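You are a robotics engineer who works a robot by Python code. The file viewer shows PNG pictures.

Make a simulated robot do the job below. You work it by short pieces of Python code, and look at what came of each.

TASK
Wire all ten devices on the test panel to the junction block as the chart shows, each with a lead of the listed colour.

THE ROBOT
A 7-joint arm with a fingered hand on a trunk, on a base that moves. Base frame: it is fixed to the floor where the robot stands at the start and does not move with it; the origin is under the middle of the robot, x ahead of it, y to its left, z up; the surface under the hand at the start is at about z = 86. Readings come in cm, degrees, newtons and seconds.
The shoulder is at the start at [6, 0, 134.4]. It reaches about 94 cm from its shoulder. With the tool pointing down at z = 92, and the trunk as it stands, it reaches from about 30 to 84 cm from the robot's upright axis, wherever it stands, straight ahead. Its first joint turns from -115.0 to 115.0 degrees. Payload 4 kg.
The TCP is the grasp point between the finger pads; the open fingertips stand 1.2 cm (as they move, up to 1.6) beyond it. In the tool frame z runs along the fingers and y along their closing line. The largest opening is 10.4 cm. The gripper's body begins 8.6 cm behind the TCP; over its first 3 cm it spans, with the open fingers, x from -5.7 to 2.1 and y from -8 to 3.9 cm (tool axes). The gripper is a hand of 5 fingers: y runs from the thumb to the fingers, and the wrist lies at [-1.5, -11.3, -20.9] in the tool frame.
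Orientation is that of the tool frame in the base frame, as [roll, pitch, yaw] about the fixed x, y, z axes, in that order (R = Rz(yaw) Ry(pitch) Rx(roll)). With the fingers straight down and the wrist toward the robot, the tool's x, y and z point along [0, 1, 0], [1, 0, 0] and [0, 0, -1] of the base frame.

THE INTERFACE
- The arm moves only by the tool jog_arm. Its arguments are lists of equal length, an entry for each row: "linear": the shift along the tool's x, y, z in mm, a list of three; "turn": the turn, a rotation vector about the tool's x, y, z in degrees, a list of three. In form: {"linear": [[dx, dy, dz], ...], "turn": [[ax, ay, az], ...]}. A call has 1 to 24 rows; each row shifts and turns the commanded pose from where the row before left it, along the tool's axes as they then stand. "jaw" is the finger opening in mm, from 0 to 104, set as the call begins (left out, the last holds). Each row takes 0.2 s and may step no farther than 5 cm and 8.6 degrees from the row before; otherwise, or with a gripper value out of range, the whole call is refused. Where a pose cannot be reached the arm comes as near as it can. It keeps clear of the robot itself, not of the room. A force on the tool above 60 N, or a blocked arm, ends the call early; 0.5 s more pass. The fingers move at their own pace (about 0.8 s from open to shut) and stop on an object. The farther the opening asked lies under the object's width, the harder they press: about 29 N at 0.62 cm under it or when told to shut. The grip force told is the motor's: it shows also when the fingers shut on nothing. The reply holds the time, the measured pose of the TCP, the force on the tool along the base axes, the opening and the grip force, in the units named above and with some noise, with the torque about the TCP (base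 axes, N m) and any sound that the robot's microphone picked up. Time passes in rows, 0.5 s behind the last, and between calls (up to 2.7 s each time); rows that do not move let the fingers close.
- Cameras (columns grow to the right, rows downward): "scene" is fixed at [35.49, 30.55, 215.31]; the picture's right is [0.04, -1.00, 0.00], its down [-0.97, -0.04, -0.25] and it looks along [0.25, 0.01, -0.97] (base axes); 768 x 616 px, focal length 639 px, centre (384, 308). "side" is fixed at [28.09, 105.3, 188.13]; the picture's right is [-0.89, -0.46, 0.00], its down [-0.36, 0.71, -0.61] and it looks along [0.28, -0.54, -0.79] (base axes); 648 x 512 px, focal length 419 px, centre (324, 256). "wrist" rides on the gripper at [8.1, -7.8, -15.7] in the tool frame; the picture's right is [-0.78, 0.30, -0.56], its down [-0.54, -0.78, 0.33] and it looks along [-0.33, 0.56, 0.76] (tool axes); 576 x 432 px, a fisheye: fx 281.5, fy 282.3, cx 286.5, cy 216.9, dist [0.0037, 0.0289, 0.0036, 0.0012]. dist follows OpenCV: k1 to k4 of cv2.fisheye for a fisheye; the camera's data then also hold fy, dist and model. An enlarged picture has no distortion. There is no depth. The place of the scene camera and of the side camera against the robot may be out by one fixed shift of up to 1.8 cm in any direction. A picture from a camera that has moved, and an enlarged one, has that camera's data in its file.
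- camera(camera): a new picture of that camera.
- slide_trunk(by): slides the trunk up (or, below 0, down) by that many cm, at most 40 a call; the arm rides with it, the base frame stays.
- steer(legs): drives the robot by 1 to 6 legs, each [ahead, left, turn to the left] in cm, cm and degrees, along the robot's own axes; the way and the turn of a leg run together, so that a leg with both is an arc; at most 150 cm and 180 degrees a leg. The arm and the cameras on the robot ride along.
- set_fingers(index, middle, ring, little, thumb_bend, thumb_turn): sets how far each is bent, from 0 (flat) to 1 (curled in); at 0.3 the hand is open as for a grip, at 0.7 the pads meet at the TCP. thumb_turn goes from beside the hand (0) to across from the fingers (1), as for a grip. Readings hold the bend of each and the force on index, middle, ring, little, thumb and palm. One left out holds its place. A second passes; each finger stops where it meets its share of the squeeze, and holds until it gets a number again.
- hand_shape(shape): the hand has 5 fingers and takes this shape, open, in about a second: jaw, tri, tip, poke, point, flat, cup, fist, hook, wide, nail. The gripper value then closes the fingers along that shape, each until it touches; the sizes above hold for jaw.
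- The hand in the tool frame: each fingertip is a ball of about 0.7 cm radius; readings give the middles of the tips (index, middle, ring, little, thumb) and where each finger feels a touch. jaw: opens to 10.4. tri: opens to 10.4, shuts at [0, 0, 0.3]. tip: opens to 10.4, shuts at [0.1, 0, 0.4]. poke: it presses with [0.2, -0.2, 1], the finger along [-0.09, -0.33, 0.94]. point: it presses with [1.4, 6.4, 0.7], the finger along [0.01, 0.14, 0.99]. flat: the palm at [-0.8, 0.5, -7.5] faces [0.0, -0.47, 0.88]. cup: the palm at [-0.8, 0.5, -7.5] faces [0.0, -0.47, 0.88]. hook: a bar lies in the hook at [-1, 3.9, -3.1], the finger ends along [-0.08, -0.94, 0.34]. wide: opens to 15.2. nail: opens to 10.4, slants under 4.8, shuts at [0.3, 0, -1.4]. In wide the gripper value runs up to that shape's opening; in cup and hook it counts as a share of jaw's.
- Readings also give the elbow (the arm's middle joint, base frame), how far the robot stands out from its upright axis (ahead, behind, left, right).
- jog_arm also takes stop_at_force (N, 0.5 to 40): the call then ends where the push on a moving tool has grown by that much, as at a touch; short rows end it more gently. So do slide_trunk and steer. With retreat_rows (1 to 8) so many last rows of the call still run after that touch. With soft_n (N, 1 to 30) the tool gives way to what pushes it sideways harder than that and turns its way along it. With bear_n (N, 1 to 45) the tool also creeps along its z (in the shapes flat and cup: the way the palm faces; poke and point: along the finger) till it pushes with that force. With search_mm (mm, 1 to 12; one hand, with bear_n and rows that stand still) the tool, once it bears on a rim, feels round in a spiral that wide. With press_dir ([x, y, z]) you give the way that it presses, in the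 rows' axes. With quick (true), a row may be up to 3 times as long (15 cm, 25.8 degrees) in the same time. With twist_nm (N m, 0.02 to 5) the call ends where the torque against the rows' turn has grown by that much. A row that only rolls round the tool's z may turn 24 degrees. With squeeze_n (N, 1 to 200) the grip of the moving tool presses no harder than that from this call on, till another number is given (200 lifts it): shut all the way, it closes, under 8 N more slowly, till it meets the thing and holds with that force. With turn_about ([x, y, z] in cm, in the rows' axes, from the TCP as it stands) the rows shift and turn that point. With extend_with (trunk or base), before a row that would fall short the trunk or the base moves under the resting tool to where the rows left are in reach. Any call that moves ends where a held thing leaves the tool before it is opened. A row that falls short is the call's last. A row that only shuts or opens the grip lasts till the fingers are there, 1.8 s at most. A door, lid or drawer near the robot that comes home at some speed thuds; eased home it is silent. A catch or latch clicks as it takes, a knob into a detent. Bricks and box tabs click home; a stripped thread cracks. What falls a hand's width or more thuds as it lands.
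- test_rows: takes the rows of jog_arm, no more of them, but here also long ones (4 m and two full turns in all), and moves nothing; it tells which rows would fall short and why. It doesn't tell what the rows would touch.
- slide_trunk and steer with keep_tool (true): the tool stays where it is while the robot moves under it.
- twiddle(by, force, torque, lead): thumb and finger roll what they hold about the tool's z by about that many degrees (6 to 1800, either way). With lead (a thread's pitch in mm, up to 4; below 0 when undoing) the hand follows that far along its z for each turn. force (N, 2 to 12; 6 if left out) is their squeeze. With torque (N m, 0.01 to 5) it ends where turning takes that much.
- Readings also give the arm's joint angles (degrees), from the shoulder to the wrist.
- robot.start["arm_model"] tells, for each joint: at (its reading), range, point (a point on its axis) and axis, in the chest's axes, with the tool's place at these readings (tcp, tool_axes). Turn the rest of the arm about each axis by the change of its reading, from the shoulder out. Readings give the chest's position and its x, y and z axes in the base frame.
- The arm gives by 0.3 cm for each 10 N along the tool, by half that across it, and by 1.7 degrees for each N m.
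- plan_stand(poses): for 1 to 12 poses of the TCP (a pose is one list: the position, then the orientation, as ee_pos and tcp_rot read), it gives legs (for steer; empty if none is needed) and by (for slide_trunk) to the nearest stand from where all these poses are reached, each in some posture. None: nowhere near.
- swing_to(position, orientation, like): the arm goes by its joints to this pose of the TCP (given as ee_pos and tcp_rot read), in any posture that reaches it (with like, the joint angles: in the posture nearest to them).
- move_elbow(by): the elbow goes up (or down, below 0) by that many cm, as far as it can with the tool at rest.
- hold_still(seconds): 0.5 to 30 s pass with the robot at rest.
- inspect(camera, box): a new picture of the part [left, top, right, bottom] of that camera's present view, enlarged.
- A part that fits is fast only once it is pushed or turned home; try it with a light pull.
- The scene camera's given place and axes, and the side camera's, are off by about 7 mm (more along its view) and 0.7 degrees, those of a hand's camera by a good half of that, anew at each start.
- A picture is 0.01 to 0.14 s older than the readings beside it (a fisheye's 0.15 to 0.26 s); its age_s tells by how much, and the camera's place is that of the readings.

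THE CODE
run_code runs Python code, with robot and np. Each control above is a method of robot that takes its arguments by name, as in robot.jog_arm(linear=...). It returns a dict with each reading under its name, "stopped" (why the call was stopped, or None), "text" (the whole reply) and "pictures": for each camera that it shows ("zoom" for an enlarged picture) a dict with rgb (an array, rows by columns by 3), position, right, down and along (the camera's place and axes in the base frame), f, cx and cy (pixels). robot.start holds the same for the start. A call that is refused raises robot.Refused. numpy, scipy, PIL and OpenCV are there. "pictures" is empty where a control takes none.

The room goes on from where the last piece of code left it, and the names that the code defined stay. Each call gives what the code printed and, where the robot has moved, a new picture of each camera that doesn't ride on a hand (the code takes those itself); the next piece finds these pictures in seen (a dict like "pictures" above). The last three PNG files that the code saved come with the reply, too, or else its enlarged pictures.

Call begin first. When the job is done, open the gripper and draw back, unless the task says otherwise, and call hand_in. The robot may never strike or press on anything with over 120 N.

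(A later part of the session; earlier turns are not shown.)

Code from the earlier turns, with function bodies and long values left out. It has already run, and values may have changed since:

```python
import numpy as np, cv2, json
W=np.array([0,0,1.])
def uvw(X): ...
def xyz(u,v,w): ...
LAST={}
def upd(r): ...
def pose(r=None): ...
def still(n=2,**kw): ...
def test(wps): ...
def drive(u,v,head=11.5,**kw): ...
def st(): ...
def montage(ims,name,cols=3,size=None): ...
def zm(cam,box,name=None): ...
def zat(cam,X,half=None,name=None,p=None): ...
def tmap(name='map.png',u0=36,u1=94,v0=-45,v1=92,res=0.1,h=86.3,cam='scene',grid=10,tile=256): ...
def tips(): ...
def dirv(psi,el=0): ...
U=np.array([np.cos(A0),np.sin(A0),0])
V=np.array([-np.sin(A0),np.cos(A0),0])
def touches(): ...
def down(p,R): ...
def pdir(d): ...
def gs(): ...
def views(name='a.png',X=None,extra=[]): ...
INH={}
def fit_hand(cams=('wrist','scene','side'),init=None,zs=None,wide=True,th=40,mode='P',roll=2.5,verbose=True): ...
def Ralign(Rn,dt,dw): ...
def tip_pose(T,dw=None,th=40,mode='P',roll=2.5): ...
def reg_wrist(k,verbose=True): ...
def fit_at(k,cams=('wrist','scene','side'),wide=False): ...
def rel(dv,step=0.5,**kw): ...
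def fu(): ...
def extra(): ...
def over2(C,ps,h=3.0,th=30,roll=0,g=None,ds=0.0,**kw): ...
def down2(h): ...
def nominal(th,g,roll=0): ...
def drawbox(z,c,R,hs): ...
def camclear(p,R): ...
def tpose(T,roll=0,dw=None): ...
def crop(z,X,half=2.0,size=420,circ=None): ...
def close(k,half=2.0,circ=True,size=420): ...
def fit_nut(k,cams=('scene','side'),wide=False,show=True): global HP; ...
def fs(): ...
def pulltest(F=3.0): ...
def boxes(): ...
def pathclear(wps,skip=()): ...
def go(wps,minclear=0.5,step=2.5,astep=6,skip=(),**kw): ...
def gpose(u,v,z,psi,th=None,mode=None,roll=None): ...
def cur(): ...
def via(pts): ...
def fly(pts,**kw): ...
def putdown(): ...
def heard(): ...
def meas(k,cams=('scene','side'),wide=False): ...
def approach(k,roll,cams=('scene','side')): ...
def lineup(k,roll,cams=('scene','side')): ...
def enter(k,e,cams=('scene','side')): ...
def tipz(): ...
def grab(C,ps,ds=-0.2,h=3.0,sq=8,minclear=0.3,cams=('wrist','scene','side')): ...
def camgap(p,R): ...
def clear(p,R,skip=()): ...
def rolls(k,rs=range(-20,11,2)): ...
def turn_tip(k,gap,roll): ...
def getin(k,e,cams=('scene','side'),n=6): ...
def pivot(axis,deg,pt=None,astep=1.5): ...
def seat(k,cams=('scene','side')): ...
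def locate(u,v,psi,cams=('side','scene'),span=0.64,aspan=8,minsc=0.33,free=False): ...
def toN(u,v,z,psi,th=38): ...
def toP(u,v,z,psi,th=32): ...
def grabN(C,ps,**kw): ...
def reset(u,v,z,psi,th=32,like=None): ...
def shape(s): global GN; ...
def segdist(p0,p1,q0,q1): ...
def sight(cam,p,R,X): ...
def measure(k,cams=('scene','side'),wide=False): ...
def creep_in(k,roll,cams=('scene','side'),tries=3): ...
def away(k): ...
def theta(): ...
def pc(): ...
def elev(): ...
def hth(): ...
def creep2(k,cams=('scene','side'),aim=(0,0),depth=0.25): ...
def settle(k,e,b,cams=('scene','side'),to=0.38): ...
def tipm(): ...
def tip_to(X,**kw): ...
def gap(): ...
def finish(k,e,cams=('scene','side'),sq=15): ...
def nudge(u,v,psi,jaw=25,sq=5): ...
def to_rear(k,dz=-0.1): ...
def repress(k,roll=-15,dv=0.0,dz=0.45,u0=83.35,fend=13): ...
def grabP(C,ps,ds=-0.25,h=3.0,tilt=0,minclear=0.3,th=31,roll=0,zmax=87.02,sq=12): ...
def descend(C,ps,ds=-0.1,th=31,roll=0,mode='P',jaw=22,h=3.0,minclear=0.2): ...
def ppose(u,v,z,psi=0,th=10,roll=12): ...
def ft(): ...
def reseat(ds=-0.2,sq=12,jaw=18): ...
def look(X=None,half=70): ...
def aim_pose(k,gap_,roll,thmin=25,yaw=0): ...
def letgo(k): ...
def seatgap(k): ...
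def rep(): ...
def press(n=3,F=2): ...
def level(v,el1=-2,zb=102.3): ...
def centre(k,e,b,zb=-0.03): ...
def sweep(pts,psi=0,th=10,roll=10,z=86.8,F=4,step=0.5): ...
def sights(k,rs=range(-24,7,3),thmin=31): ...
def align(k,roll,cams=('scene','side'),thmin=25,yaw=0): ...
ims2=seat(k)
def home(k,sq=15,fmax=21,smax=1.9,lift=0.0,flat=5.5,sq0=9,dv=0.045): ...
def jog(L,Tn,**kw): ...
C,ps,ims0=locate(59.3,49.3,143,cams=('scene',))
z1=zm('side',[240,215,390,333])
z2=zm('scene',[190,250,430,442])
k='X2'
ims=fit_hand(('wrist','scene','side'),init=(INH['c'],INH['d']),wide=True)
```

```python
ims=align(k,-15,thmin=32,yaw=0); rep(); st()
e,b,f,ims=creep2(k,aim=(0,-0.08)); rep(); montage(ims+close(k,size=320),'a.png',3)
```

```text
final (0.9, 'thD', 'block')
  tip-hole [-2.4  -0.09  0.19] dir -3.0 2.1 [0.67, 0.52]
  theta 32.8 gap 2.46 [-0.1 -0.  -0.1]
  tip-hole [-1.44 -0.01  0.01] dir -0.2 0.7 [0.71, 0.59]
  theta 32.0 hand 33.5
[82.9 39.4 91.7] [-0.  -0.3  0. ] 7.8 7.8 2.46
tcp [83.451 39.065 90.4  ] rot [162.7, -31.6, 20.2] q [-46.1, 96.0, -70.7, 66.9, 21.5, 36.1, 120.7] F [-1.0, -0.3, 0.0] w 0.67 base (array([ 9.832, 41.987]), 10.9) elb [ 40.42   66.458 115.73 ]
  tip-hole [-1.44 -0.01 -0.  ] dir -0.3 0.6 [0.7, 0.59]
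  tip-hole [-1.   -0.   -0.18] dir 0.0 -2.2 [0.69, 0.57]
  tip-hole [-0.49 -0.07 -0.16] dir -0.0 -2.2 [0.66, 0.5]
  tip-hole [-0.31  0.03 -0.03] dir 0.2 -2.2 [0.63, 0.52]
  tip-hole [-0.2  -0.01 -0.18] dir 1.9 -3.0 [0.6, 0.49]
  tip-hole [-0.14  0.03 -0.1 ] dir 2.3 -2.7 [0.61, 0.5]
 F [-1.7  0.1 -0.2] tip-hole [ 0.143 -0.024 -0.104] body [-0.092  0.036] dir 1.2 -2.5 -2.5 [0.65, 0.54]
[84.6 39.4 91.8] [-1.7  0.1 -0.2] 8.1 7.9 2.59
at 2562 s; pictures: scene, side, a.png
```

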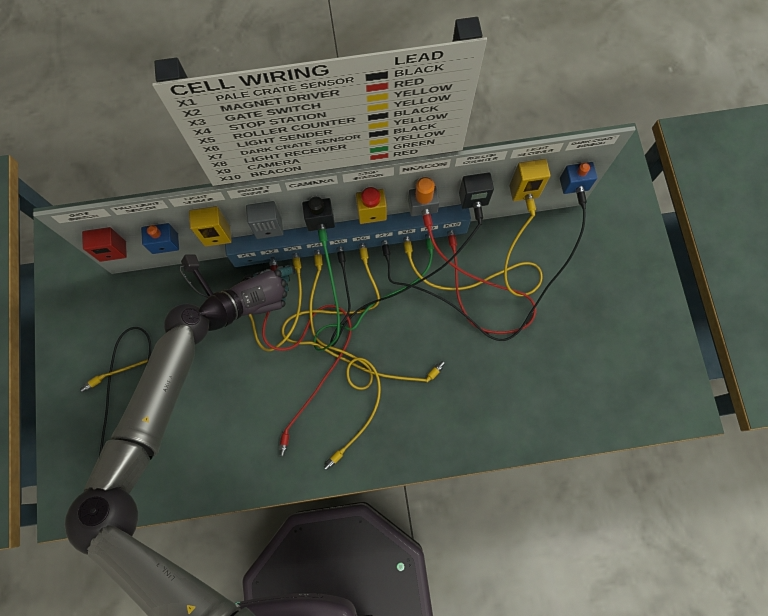

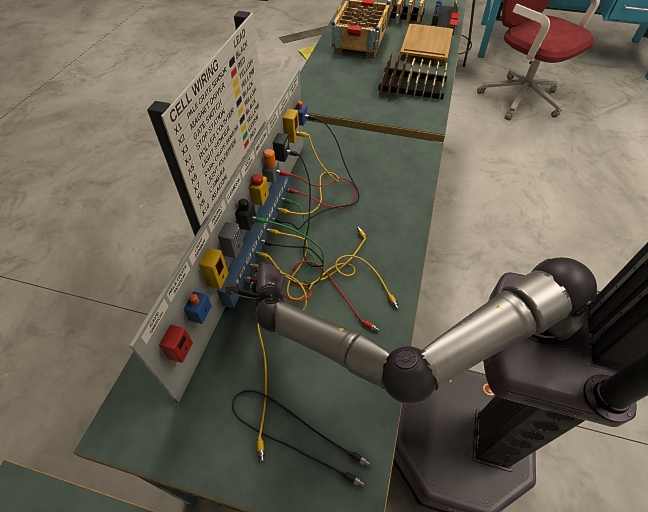

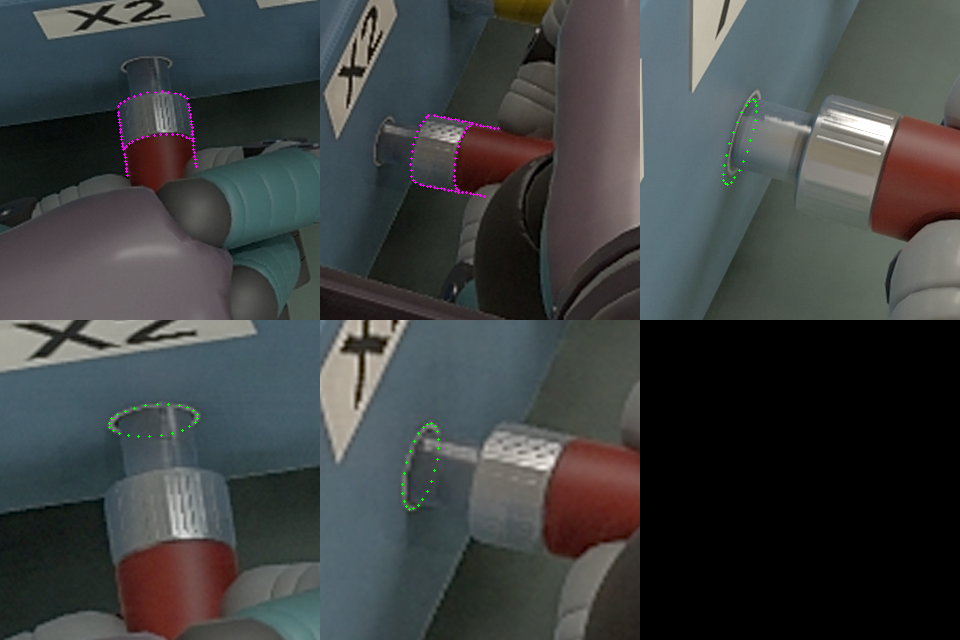

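```python
e,b,ims=centre(k,e,b); sn=finish(k,e)
```

```text
F [-2.33  -0.986 -0.05 ] ff 10.8 9.6 0.0 shear 0.30 0.56 tcp [85.183 39.092 90.42 ] []
tip-hole [ 0.213 -0.011 -0.106] body [-0.019  0.111] dir 0.1 -3.9 -3.9 [0.61, 0.55]
 F [-4.1 -1.1 -0. ] tip-hole [ 0.292 -0.012 -0.108] body [-0.03   0.104] dir 0.3 -3.8 -3.8 [0.62, 0.54]
  [sound] heard: snap
   ['heard: snap'] at 1.20
  push -4.7/-0.5/0.1(2.35) -5.6/-0.5/0.4(2.42) -7.9/-0.5/0.3(2.28) -8.7/-0.7/0.5(2.28) -11.3/-0.7/0.8(2.28) -12.5/-1.2/0.4(2.36) -13.4/-1.6/0.6(2.36) -9.9/-2.5/0.9(2.36)
F [-9.941 -2.517  0.87 ] ff 16.7 13.8 0.1 shear 0.18 0.39 tcp [86.402 39.155 90.33 ] []
snap True
  seat X2 gap 0.04 score 0.17
at 2580 s; pictures: scene, side, a.png
```

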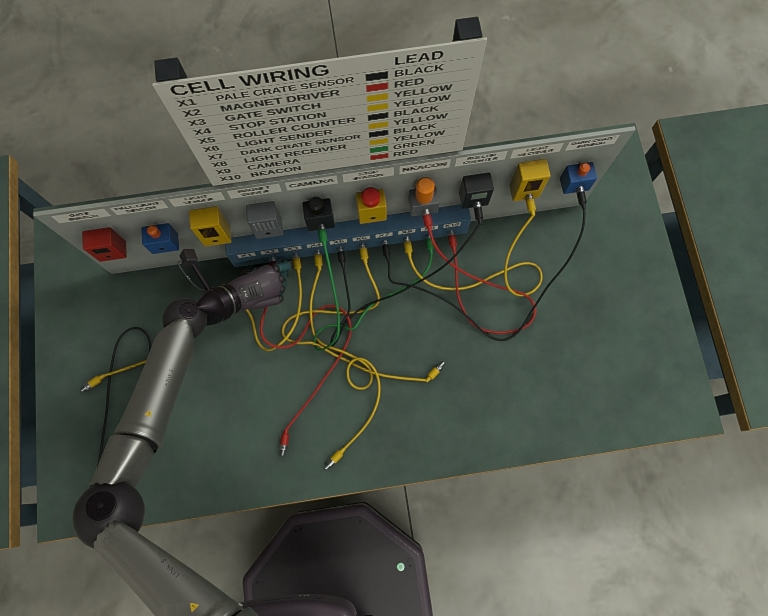

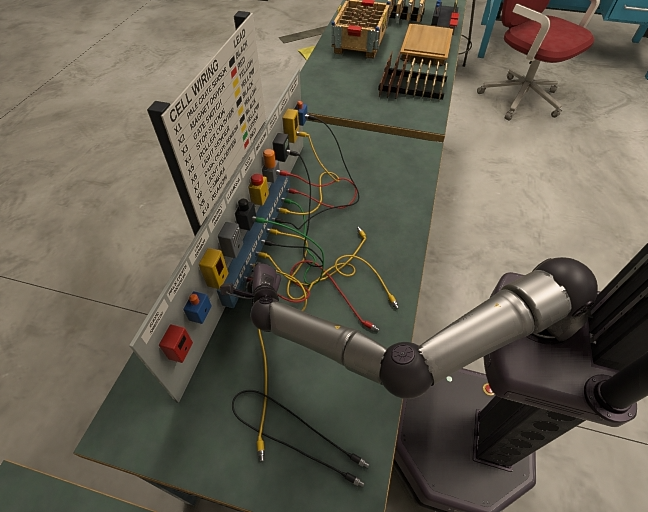

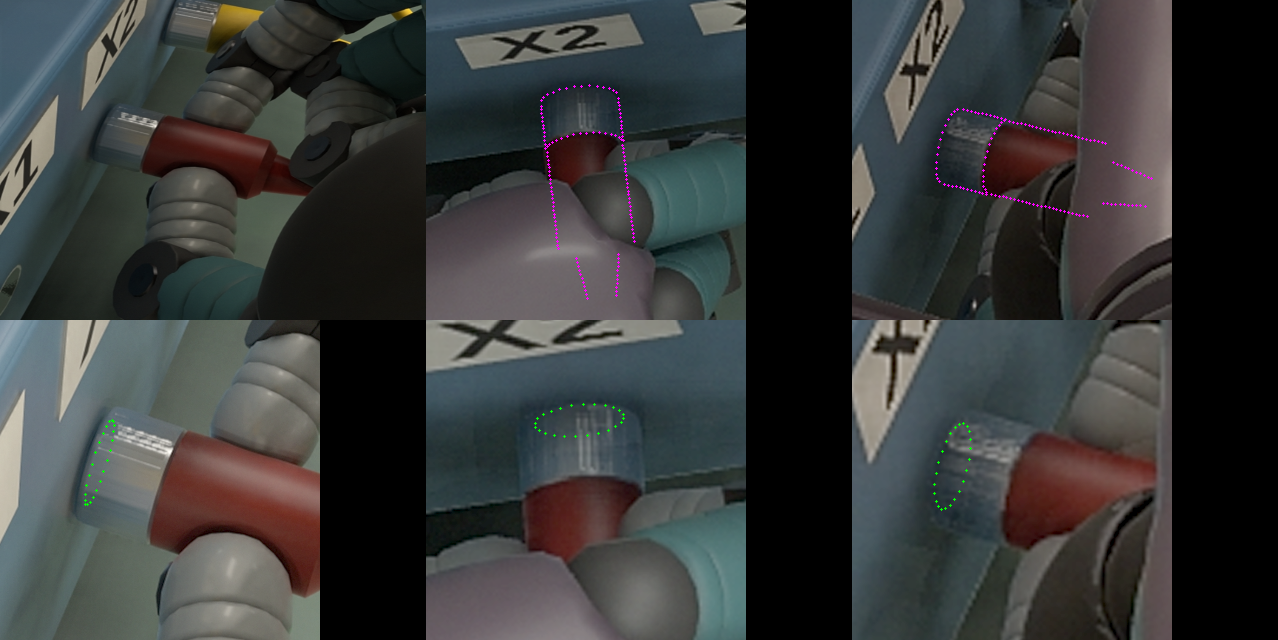

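```python
rel(-V*0.15,step=0.05); letgo(k); g_,ims=seatgap(k); seatgap('X3')
upd(robot.move_elbow(by=14)); st()
fly([(72,40,102,10),(62,34,106,50)],step=2.5)
m=tmap('a.png',40,92,25,90,0.045)
```

```text
last push -14.3
  pull 2.0 []
  slid [ 3.4 -2.6  0.2] [4.6, 0.0, 0.0, 0.0, 2.8, 0.1]
  open [0.0, 0.0, 0.0, 0.0, 0.0, 0.0]
  seat X2 gap 0.02 score 0.24
  seat X3 gap 0.02 score 0.24
tcp [78.746 39.278 94.44 ] rot [162.7, -31.7, 20.3] q [-51.9, 89.8, -64.7, 79.6, 11.9, 30.1, 126.0] F [0.5, 0.3, 0.6] w 2.55 base (array([ 9.832, 41.987]), 10.9) elb [ 37.821  69.134 122.99 ]
at 2603 s; pictures: scene, side, a.png
```

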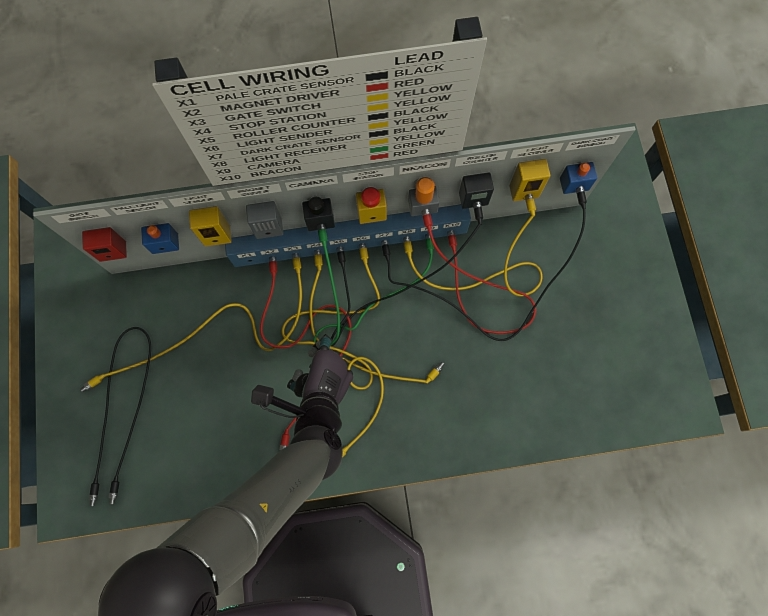

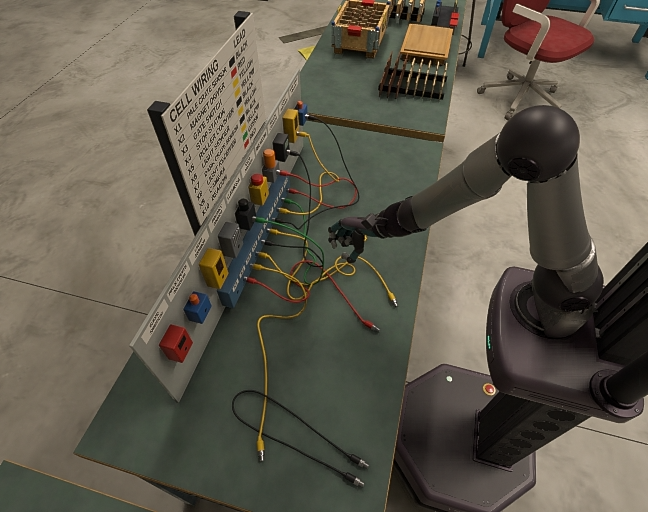

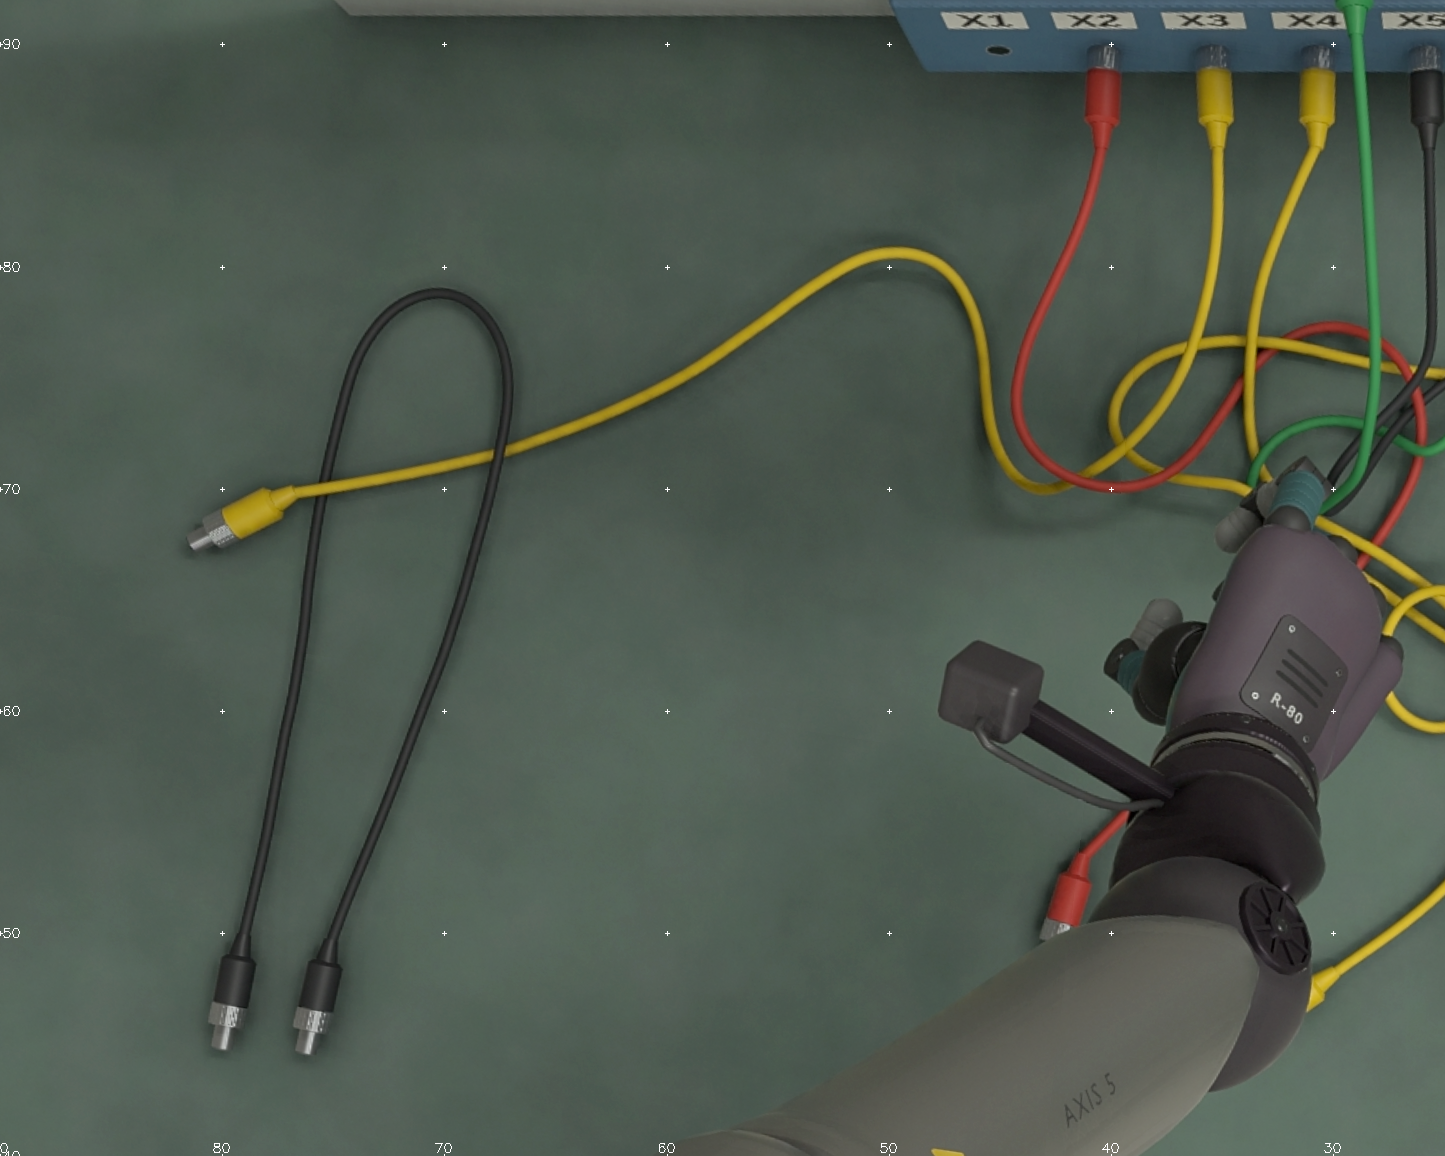

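```python
C,ps,ims0=locate(47.5,75.6,170); C2,ps2,ims1=locate(47.8,79.5,173); montage(ims0+ims1,'a.png',4)
fly([(58,36,106,90)],step=2.5); drive(10,63); st()
print(test(via([(52,66,100,130),(47.6,75.6,96,ps),(47.6,75.6,87,ps)]))[:300])
```

```text
plug [47.645 75.43  86.65 ] psi 167.2 el 0.0 score 0.55
plug [47.862 79.281 86.65 ] psi 168.9 el 0.0 score 0.56
tcp [ 58.202  57.323 104.53 ] rot [-179.9, -30.8, 101.5] q [4.9, 31.5, -28.0, 119.7, -89.6, -53.4, 89.6] F [0.0, 0.0, 0.5] w 2.55 base (array([ 9.974, 63.132]), 10.8) elb [ 34.342  60.91  150.6  ]
every row is in reach
fingertips at the last pose, as now bent (base frame): [[31.2, 85.8, 87.0], [33.8, 83.4, 89.4], [35.5, 83.0, 89.2], [36.9, 82.9, 89.2], [31.2, 81.7, 87.1]]
at 2607 s; pictures: scene, side, a.png
```

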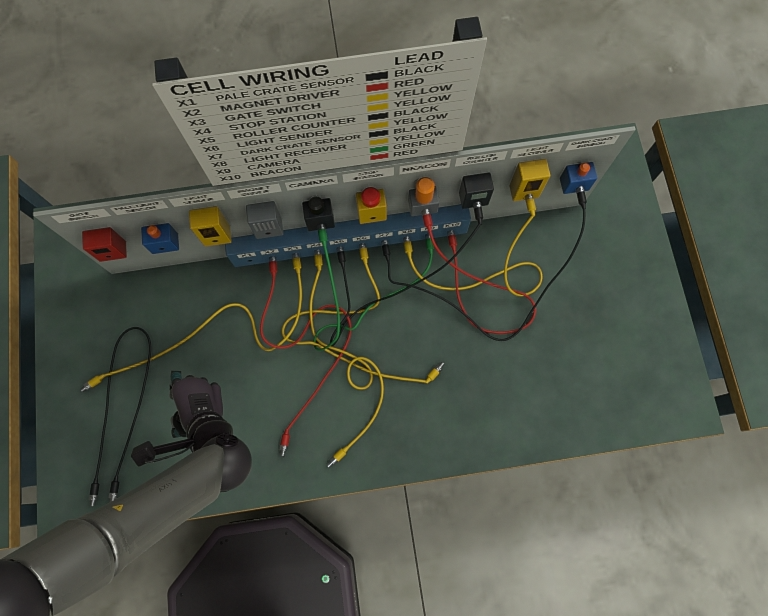

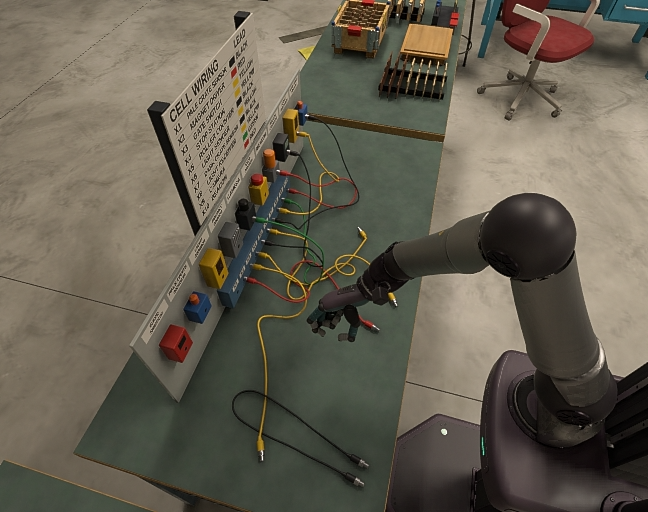

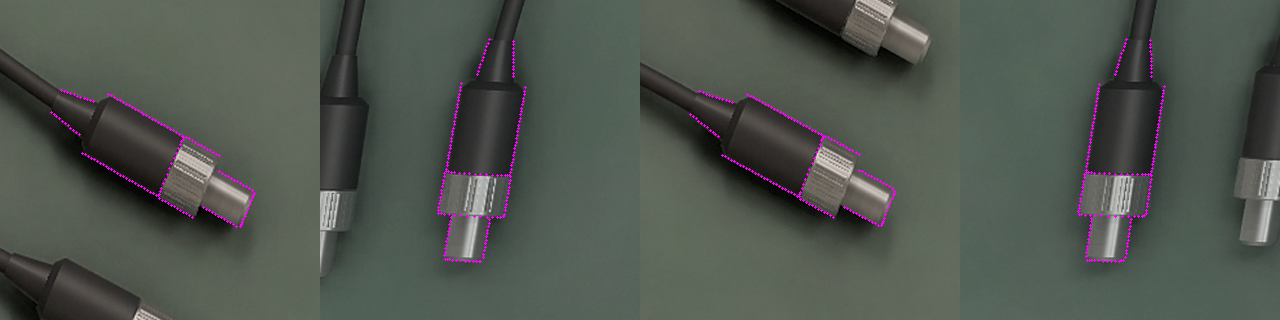

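```python
still(3,jaw=20,squeeze_n=8)
fly([(52,66,100,130),(47.8,75.4,96,ps)],step=2.5)
ims=grabP(C,ps,ds=-0.25,th=31,roll=0); montage(ims,'a.png',3); st()
```

```text
STOPPED: stopped in row 5: the force on the tool changed by as much as was aske
pressed z 87.47 87.61 [3.4, 0.0, 0.1, 0.1, 0.0, 0.1] 3 off [ 0.11 -0.1 ]
Traceback (most recent call last):
  File "code241", line 3, in <module>
    ims=grabP(C,ps,ds=-0.25,th=31,roll=0); montage(ims,'a.png',3); st()
  File "code139", line 14, in grabP
    montage([zat('wrist',C,half=70)['rgb'],zat('side',C)['rgb']],'a.png',2); raise RuntimeError('too high')
                                                                             ^^^^^^^^^^^^^^^^^^^^^^^^^^^^^^
RuntimeError: too high
at 2620 s; pictures: scene, side, a.png
```

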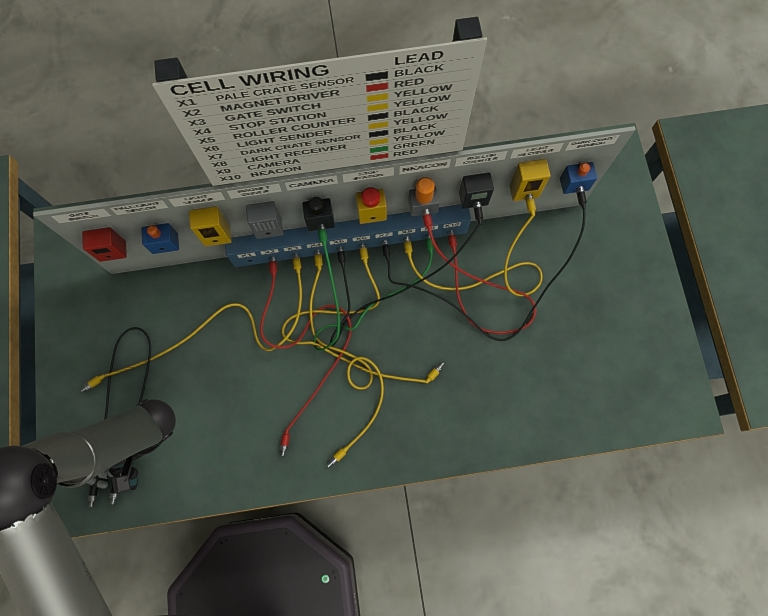

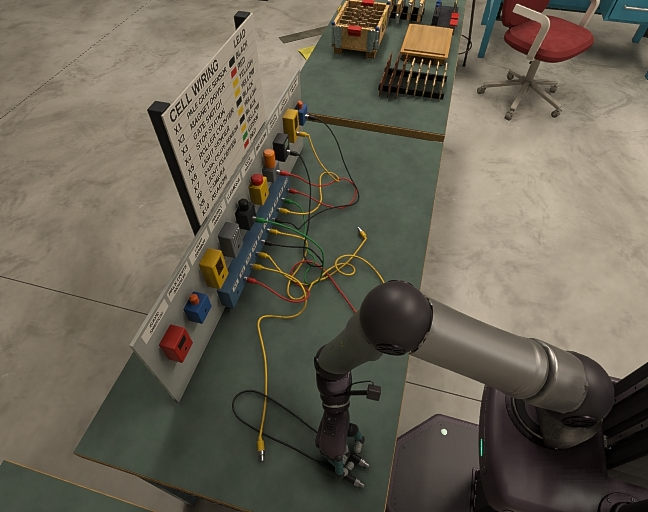

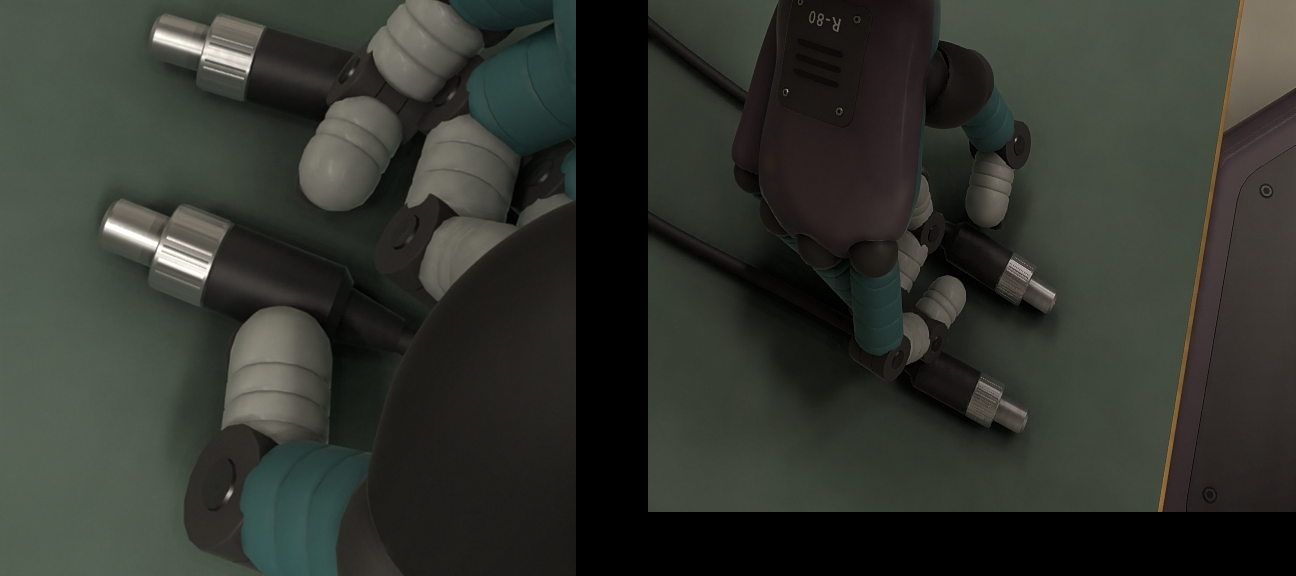

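```python
lft=np.cross(W,dirv(ps))
rel(W*0.25,step=0.1); rel(lft*1.2,step=0.2); r=rel(-W*(tipz()-87.05),step=0.15,stop_at_force=2.5); print(tips()[[0,4]].round(2),LAST['finger forces'])
rel(lft*3.0,step=0.25,stop_at_force=4); still(3); print(tips()[[0,4]].round(2),LAST['finger forces'])
rel(-lft*0.3,step=0.15); rel(W*4,step=0.8); still(3)
montage([cv2.resize(zat('wrist',xyz(47.5,73,86.6),half=90)['rgb'],(576,576)),zat('side',xyz(47.5,73,86.6))['rgb']],'a.png',2)
```

```text
[[48.   76.11 87.02]
 [47.25 72.5  87.13]] [0.4, 0.0, 0.0, 0.1, 0.1, 0.0]
[[47.3  72.93 87.02]
 [46.67 69.44 87.07]] [0.1, 0.0, 0.1, 0.0, 0.1, 0.0]
at 2631 s; pictures: scene, side, a.png
```

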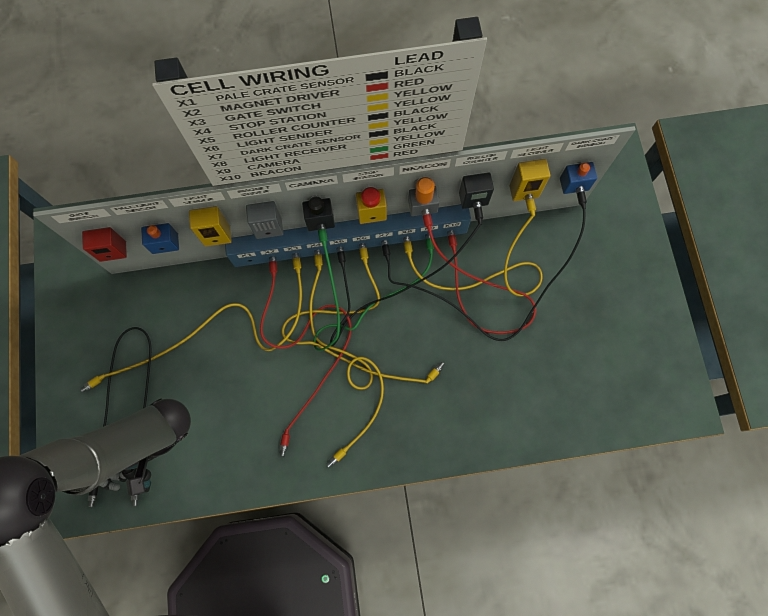

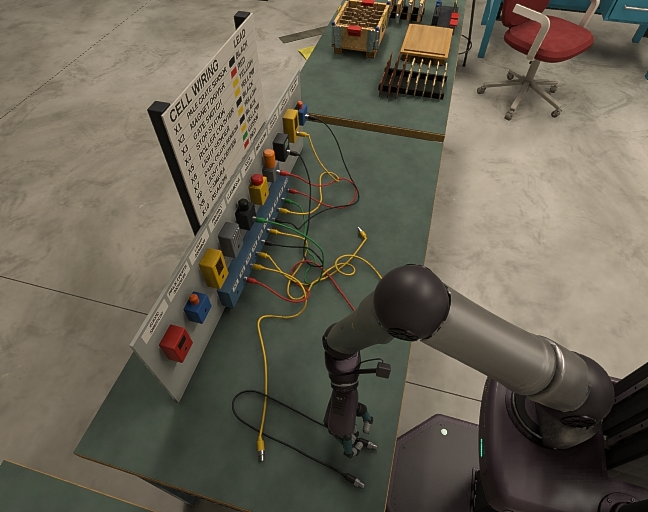

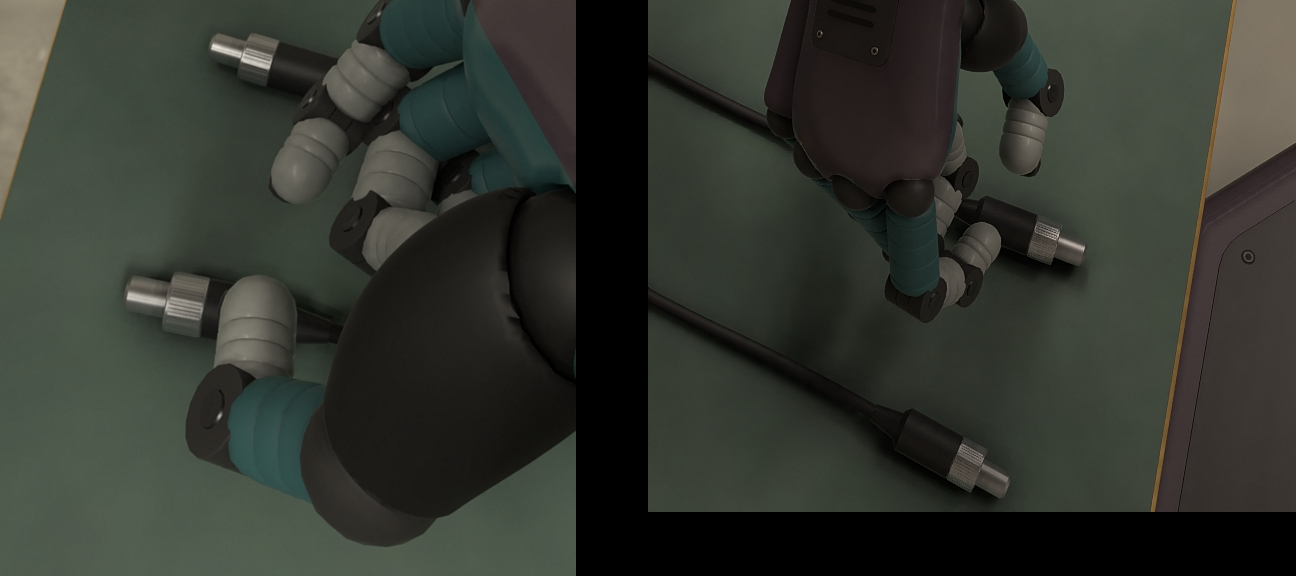

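```python
still(3,jaw=24,squeeze_n=8)
C,ps,ims0=locate(46.9,71.4,176,cams=('side',),span=0.96,aspan=12)
C,ps,ims0=locate(*uvw(C)[:2],ps,cams=('side','scene'),minsc=0.2)
ims=grabP(C,ps,ds=-0.25,th=31,roll=0); montage(ims0+ims,'a.png',5); st()
```

```text
plug [46.678 71.491 86.65 ] psi 174.9 el 0.0 score 0.48
plug [46.69  71.482 86.65 ] psi 175.2 el 0.0 score 0.40
pressed z 86.73 86.89 [2.1, 0.0, 0.0, 0.0, 1.9, 0.0] 1 off [-0.03 -0.12]
closed z 86.74 86.82 gap 2.56 [6.4, 0.1, 0.1, 0.0, 6.6, 0.1]
lifted gap 2.52 [5.9, 0.0, 0.1, 0.0, 6.0, 0.0] [ 0.1  0.3 -0.1]
plug axis above tips -0.08 psi 176.4 el 0.3 [0.47, 0.48, 0.37] theta 30.6
tcp [46.466 71.359 87.09 ] rot [-179.8, -30.9, -173.0] q [-8.6, 61.5, -15.8, 101.4, -122.7, -67.6, 54.7] F [1.1, 0.7, 0.1] w 0.87 base (array([ 9.968, 63.154]), 10.8) elb [ 46.574  66.678 136.62 ]
at 2642 s; pictures: scene, side, a.png
```

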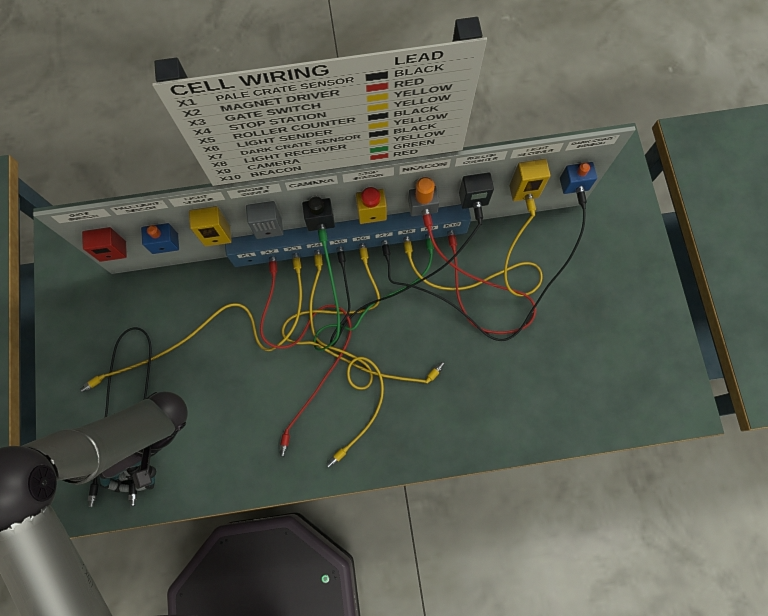

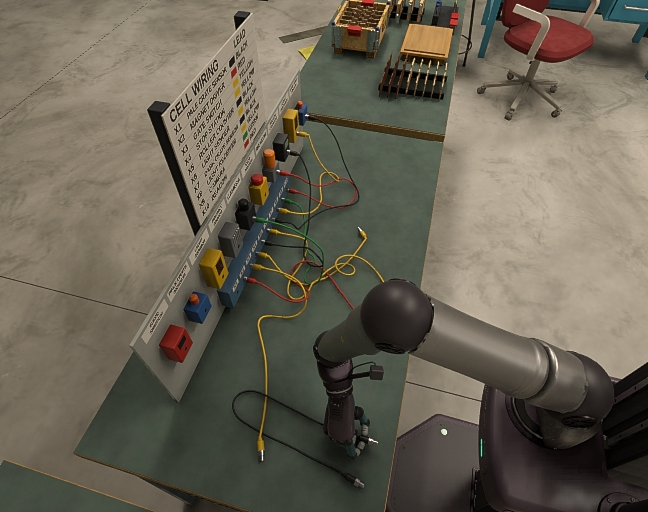

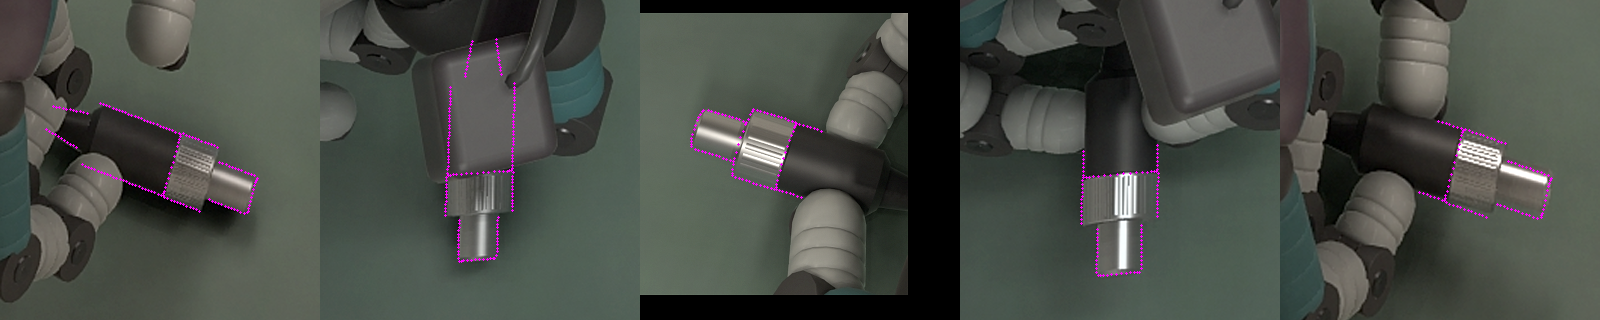

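```python
k='X1'
still(3,jaw=0,squeeze_n=15); rep()
for p_ in [(48,70,94,170),(52,66,101,135),(58,59,103,90)]:
    fly([p_],step=1.2,astep=5); rep()
    if gap()<2.2 or np.linalg.norm(fu())>3: raise RuntimeError('check')
drive(10,47,keep_tool=True); rep()
for p_ in [(65,51,102,45),(72,46,99,15)]:
    fly([p_],step=1.2,astep=5); rep()
st()
```

```text
[47.  71.3 88.4] [-0.1  0.2 -0.1] 6.3 6.3 2.52
[48.  69.9 94. ] [-0.4 -0.  -0.8] 6.2 6.2 2.52
[ 51.8  66.2 101. ] [ 0.6 -0.   0.3] 6.3 6.3 2.52
[ 58.2  58.8 103.1] [-0.1 -0.2 -0.5] 6.3 6.4 2.52
[ 58.2  58.9 103. ] [ 0.9 -0.1 -0.3] 6.3 6.3 2.52
[ 64.9  50.9 101.7] [ 0.7  1.  -1.5] 7.2 7.2 2.54
[72.  46.1 99.3] [-0.7 -0.6 -1.1] 7.3 7.1 2.54
tcp [72.467 46.162 97.94 ] rot [-179.9, -30.3, 26.9] q [-50.1, 60.4, -53.0, 104.9, 26.2, 5.7, 85.2] F [-0.6, -0.7, -1.1] w 0.89 base (array([ 9.786, 46.624]), 10.9) elb [ 35.772  69.642 137.57 ]
at 2658 s; pictures: scene, side
```

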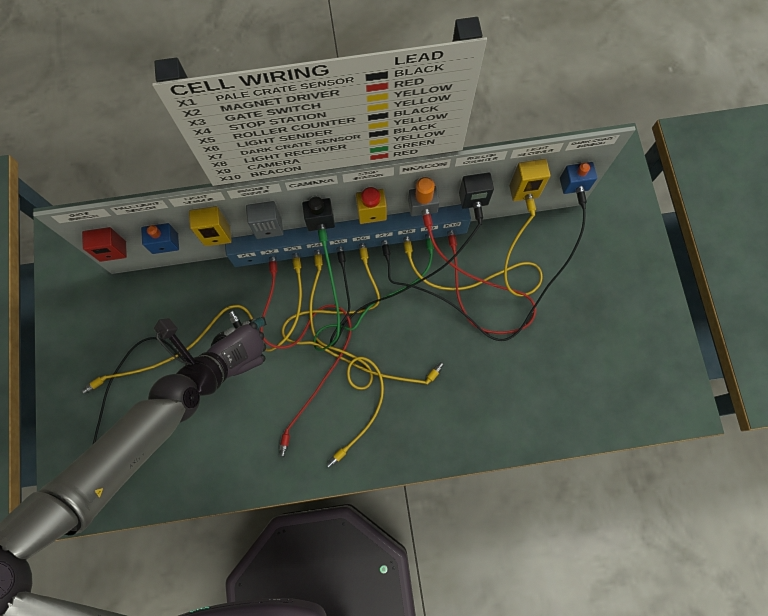

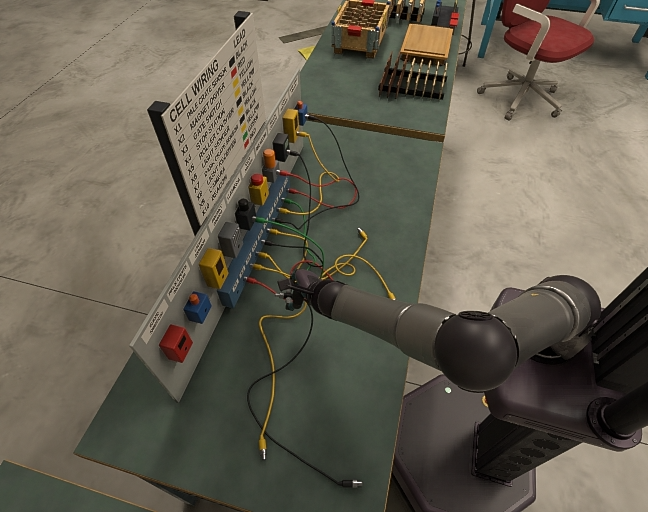

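```python
for p_ in [(78,43,97,0),(80,44.4,94.5,0)]:
    fly([p_],step=1.0,astep=5); rep()
st()
ims=fit_hand(('wrist','scene','side'),init=(INH['c'],INH['d']),wide=True); print(theta(),pc(),tipm()); print(rolls(k,range(-24,11,3))); sights(k,thmin=31)
montage(ims,'a.png',3)
```

```text
[78.1 42.9 96.8] [-0.2  0.9 -0.3] 6.9 6.9 2.54
[80.  44.4 94.5] [-0.4 -0.2  0.5] 6.9 6.9 2.54
tcp [80.574 44.331 93.13 ] rot [-179.5, -30.9, 11.5] q [-45.3, 80.2, -61.1, 79.7, 29.8, 27.8, 104.8] F [-0.3, -0.3, 0.5] w 0.89 base (array([ 9.786, 46.624]), 10.9) elb [ 40.726  70.674 125.66 ]
in hand c [ 0.409 -0.305 -1.471] d [ 0.906 -0.07   0.417] tip [83.323 44.844 94.948] psi 4.0 el 6.2 [0.47, 0.7, 0.41]
24.719488720265975 [80.169 44.625 94.604] [80.051 44.481 94.502]
[(-24, -1.97, 0.5), (-21, -1.98, 0.5), (-18, -1.84, 0.5), (-15, -1.66, 0.5), (-12, -1.44, 0.5), (-9, -1.17, 0.5), (-6, -0.52, 0.5), (-3, 0.31, 0.4), (0, -0.09, 0.2), (3, -0.76, 0.0), (6, -1.5, -0.1), (9, -1.95, -0.2)]
-24 2.8 3.8 | -21 2.8 3.5 | -18 2.8 3.3 | -15 2.7 3.1 | -12 2.5 3.0 | -9 1.9 2.8 | -6 1.0 2.7 | -3 0.2 2.6 | 0 -0.7 2.6 | 3 -0.1 2.6 | 6 0.8 2.6 |
at 2662 s; pictures: scene, side, a.png
```

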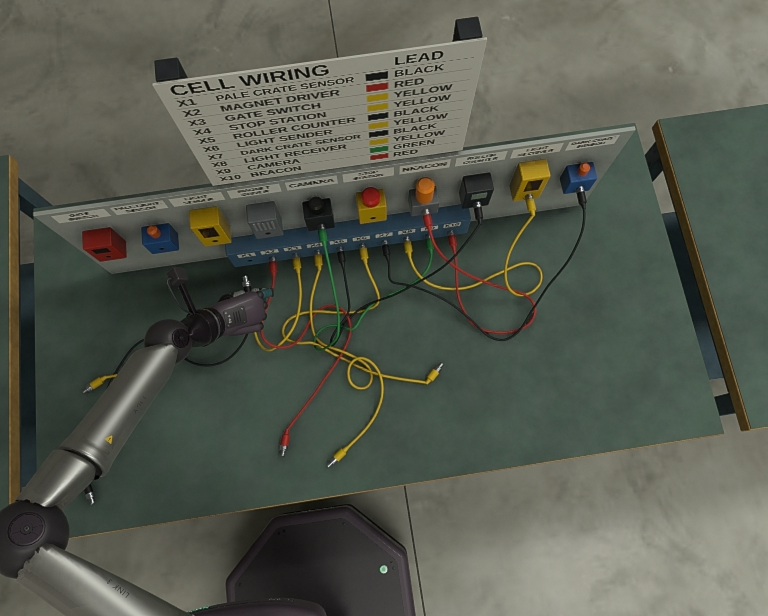

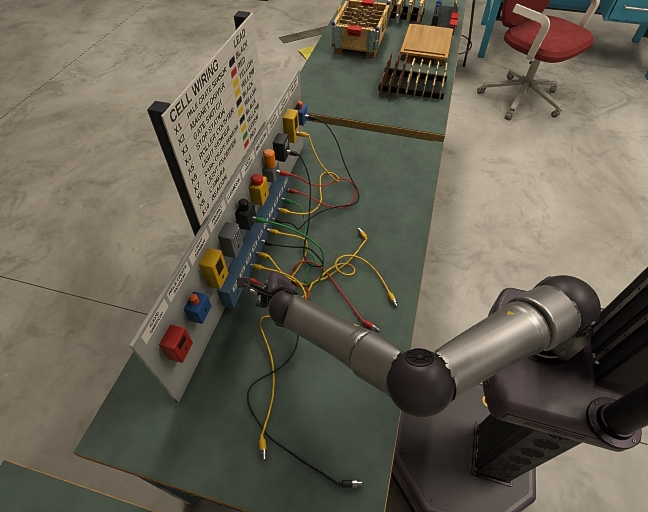

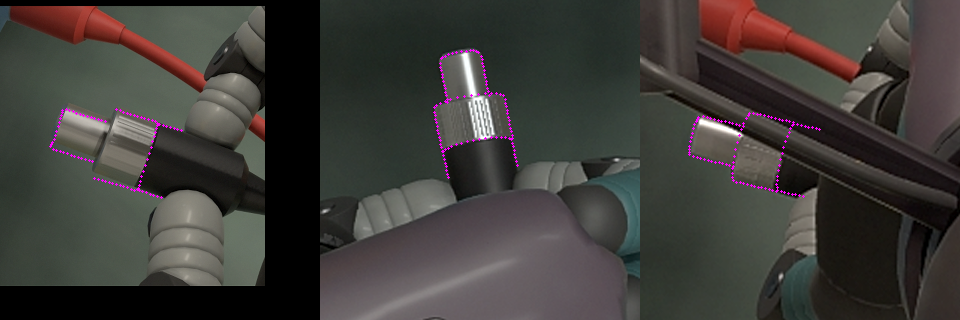

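```python
for th_ in (30,32,34,36):
    print(th_,[(r_,camgap(aim_pose(k,0,r_,th_)[0][0]+U*1.7,aim_pose(k,0,r_,th_)[0][1])) for r_ in (-21,-18,-15,-12,-9,-6,-3)])
```

```text
30 [(-21, (-0.73, 'PALE')), (-18, (-0.65, 'PALE')), (-15, (-0.57, 'PALE')), (-12, (-0.39, 'PALE')), (-9, (-0.13, 'PALE')), (-6, (0.14, 'PALE')), (-3, (0.47, 'PALE'))]
32 [(-21, (-0.28, 'PALE')), (-18, (-0.2, 'PALE')), (-15, (-0.07, 'PALE')), (-12, (0.06, 'PALE')), (-9, (0.33, 'PALE')), (-6, (0.63, 'PALE')), (-3, (0.94, 'PALE'))]
34 [(-21, (0.18, 'PALE')), (-18, (0.28, 'PALE')), (-15, (0.42, 'PALE')), (-12, (0.6, 'PALE')), (-9, (0.88, 'PALE')), (-6, (1.17, 'PALE')), (-3, (1.28, 'LSEND'))]
36 [(-21, (0.63, 'PALE')), (-18, (0.75, 'PALE')), (-15, (0.93, 'PALE')), (-12, (1.15, 'PALE')), (-9, (1.42, 'PALE')), (-6, (1.72, 'PALE')), (-3, (1.63, 'LSEND'))]
at 2662 s; pictures: none, as the robot has not moved
```

```python
fly([(80,47.6,100.5,0)],step=0.8); still(2); rep()
ims=fit_hand(('wrist','scene','side'),init=(INH['c'],INH['d']),wide=True); print(theta(),elev())
p,R=pose(); print(camgap(p+U*5.2+W*1.6,R),clear(p+U*5.2+W*1.6,R))
level(48.0,el1=-5,zb=102.3); rep()
fly([(80,44.4,93.5,0)],step=0.8); still(3,jaw=0,squeeze_n=15); rep()
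ims2=fit_hand(('wrist','scene','side'),init=(INH['c'],INH['d']),wide=True); print(theta(),pc(),tipm())
montage(ims+ims2,'a.png',3)
```

```text
[ 79.8  47.6 100.7] [ 0.1 -0.4  0. ] 6.7 6.7 2.53
in hand c [ 0.527 -0.253 -1.206] d [ 0.933 -0.069  0.353] tip [ 83.338  47.994 101.211] psi 4.1 el 10.1 [0.36, 0.7, 0.34]
20.70407309849618 10.065233775526577
(5.65, 'panel') (1.9, 'thT', 'LSEND')
STOPPED: stopped in row 10: the force on the tool changed by as much as was ask
Traceback (most recent call last):
  File "code247", line 4, in <module>
    level(48.0,el1=-5,zb=102.3); rep()
    ~~~~~^^^^^^^^^^^^^^^^^^^^^^
  File "code183", line 10, in level
    if r['stopped']: raise RuntimeError('touched early')
                     ^^^^^^^^^^^^^^^^^^^^^^^^^^^^^^^^^^^
RuntimeError: touched early
at 2669 s; pictures: scene, side, 4592_zoom.png, 4593_zoom.png, 4594_zoom.png
```

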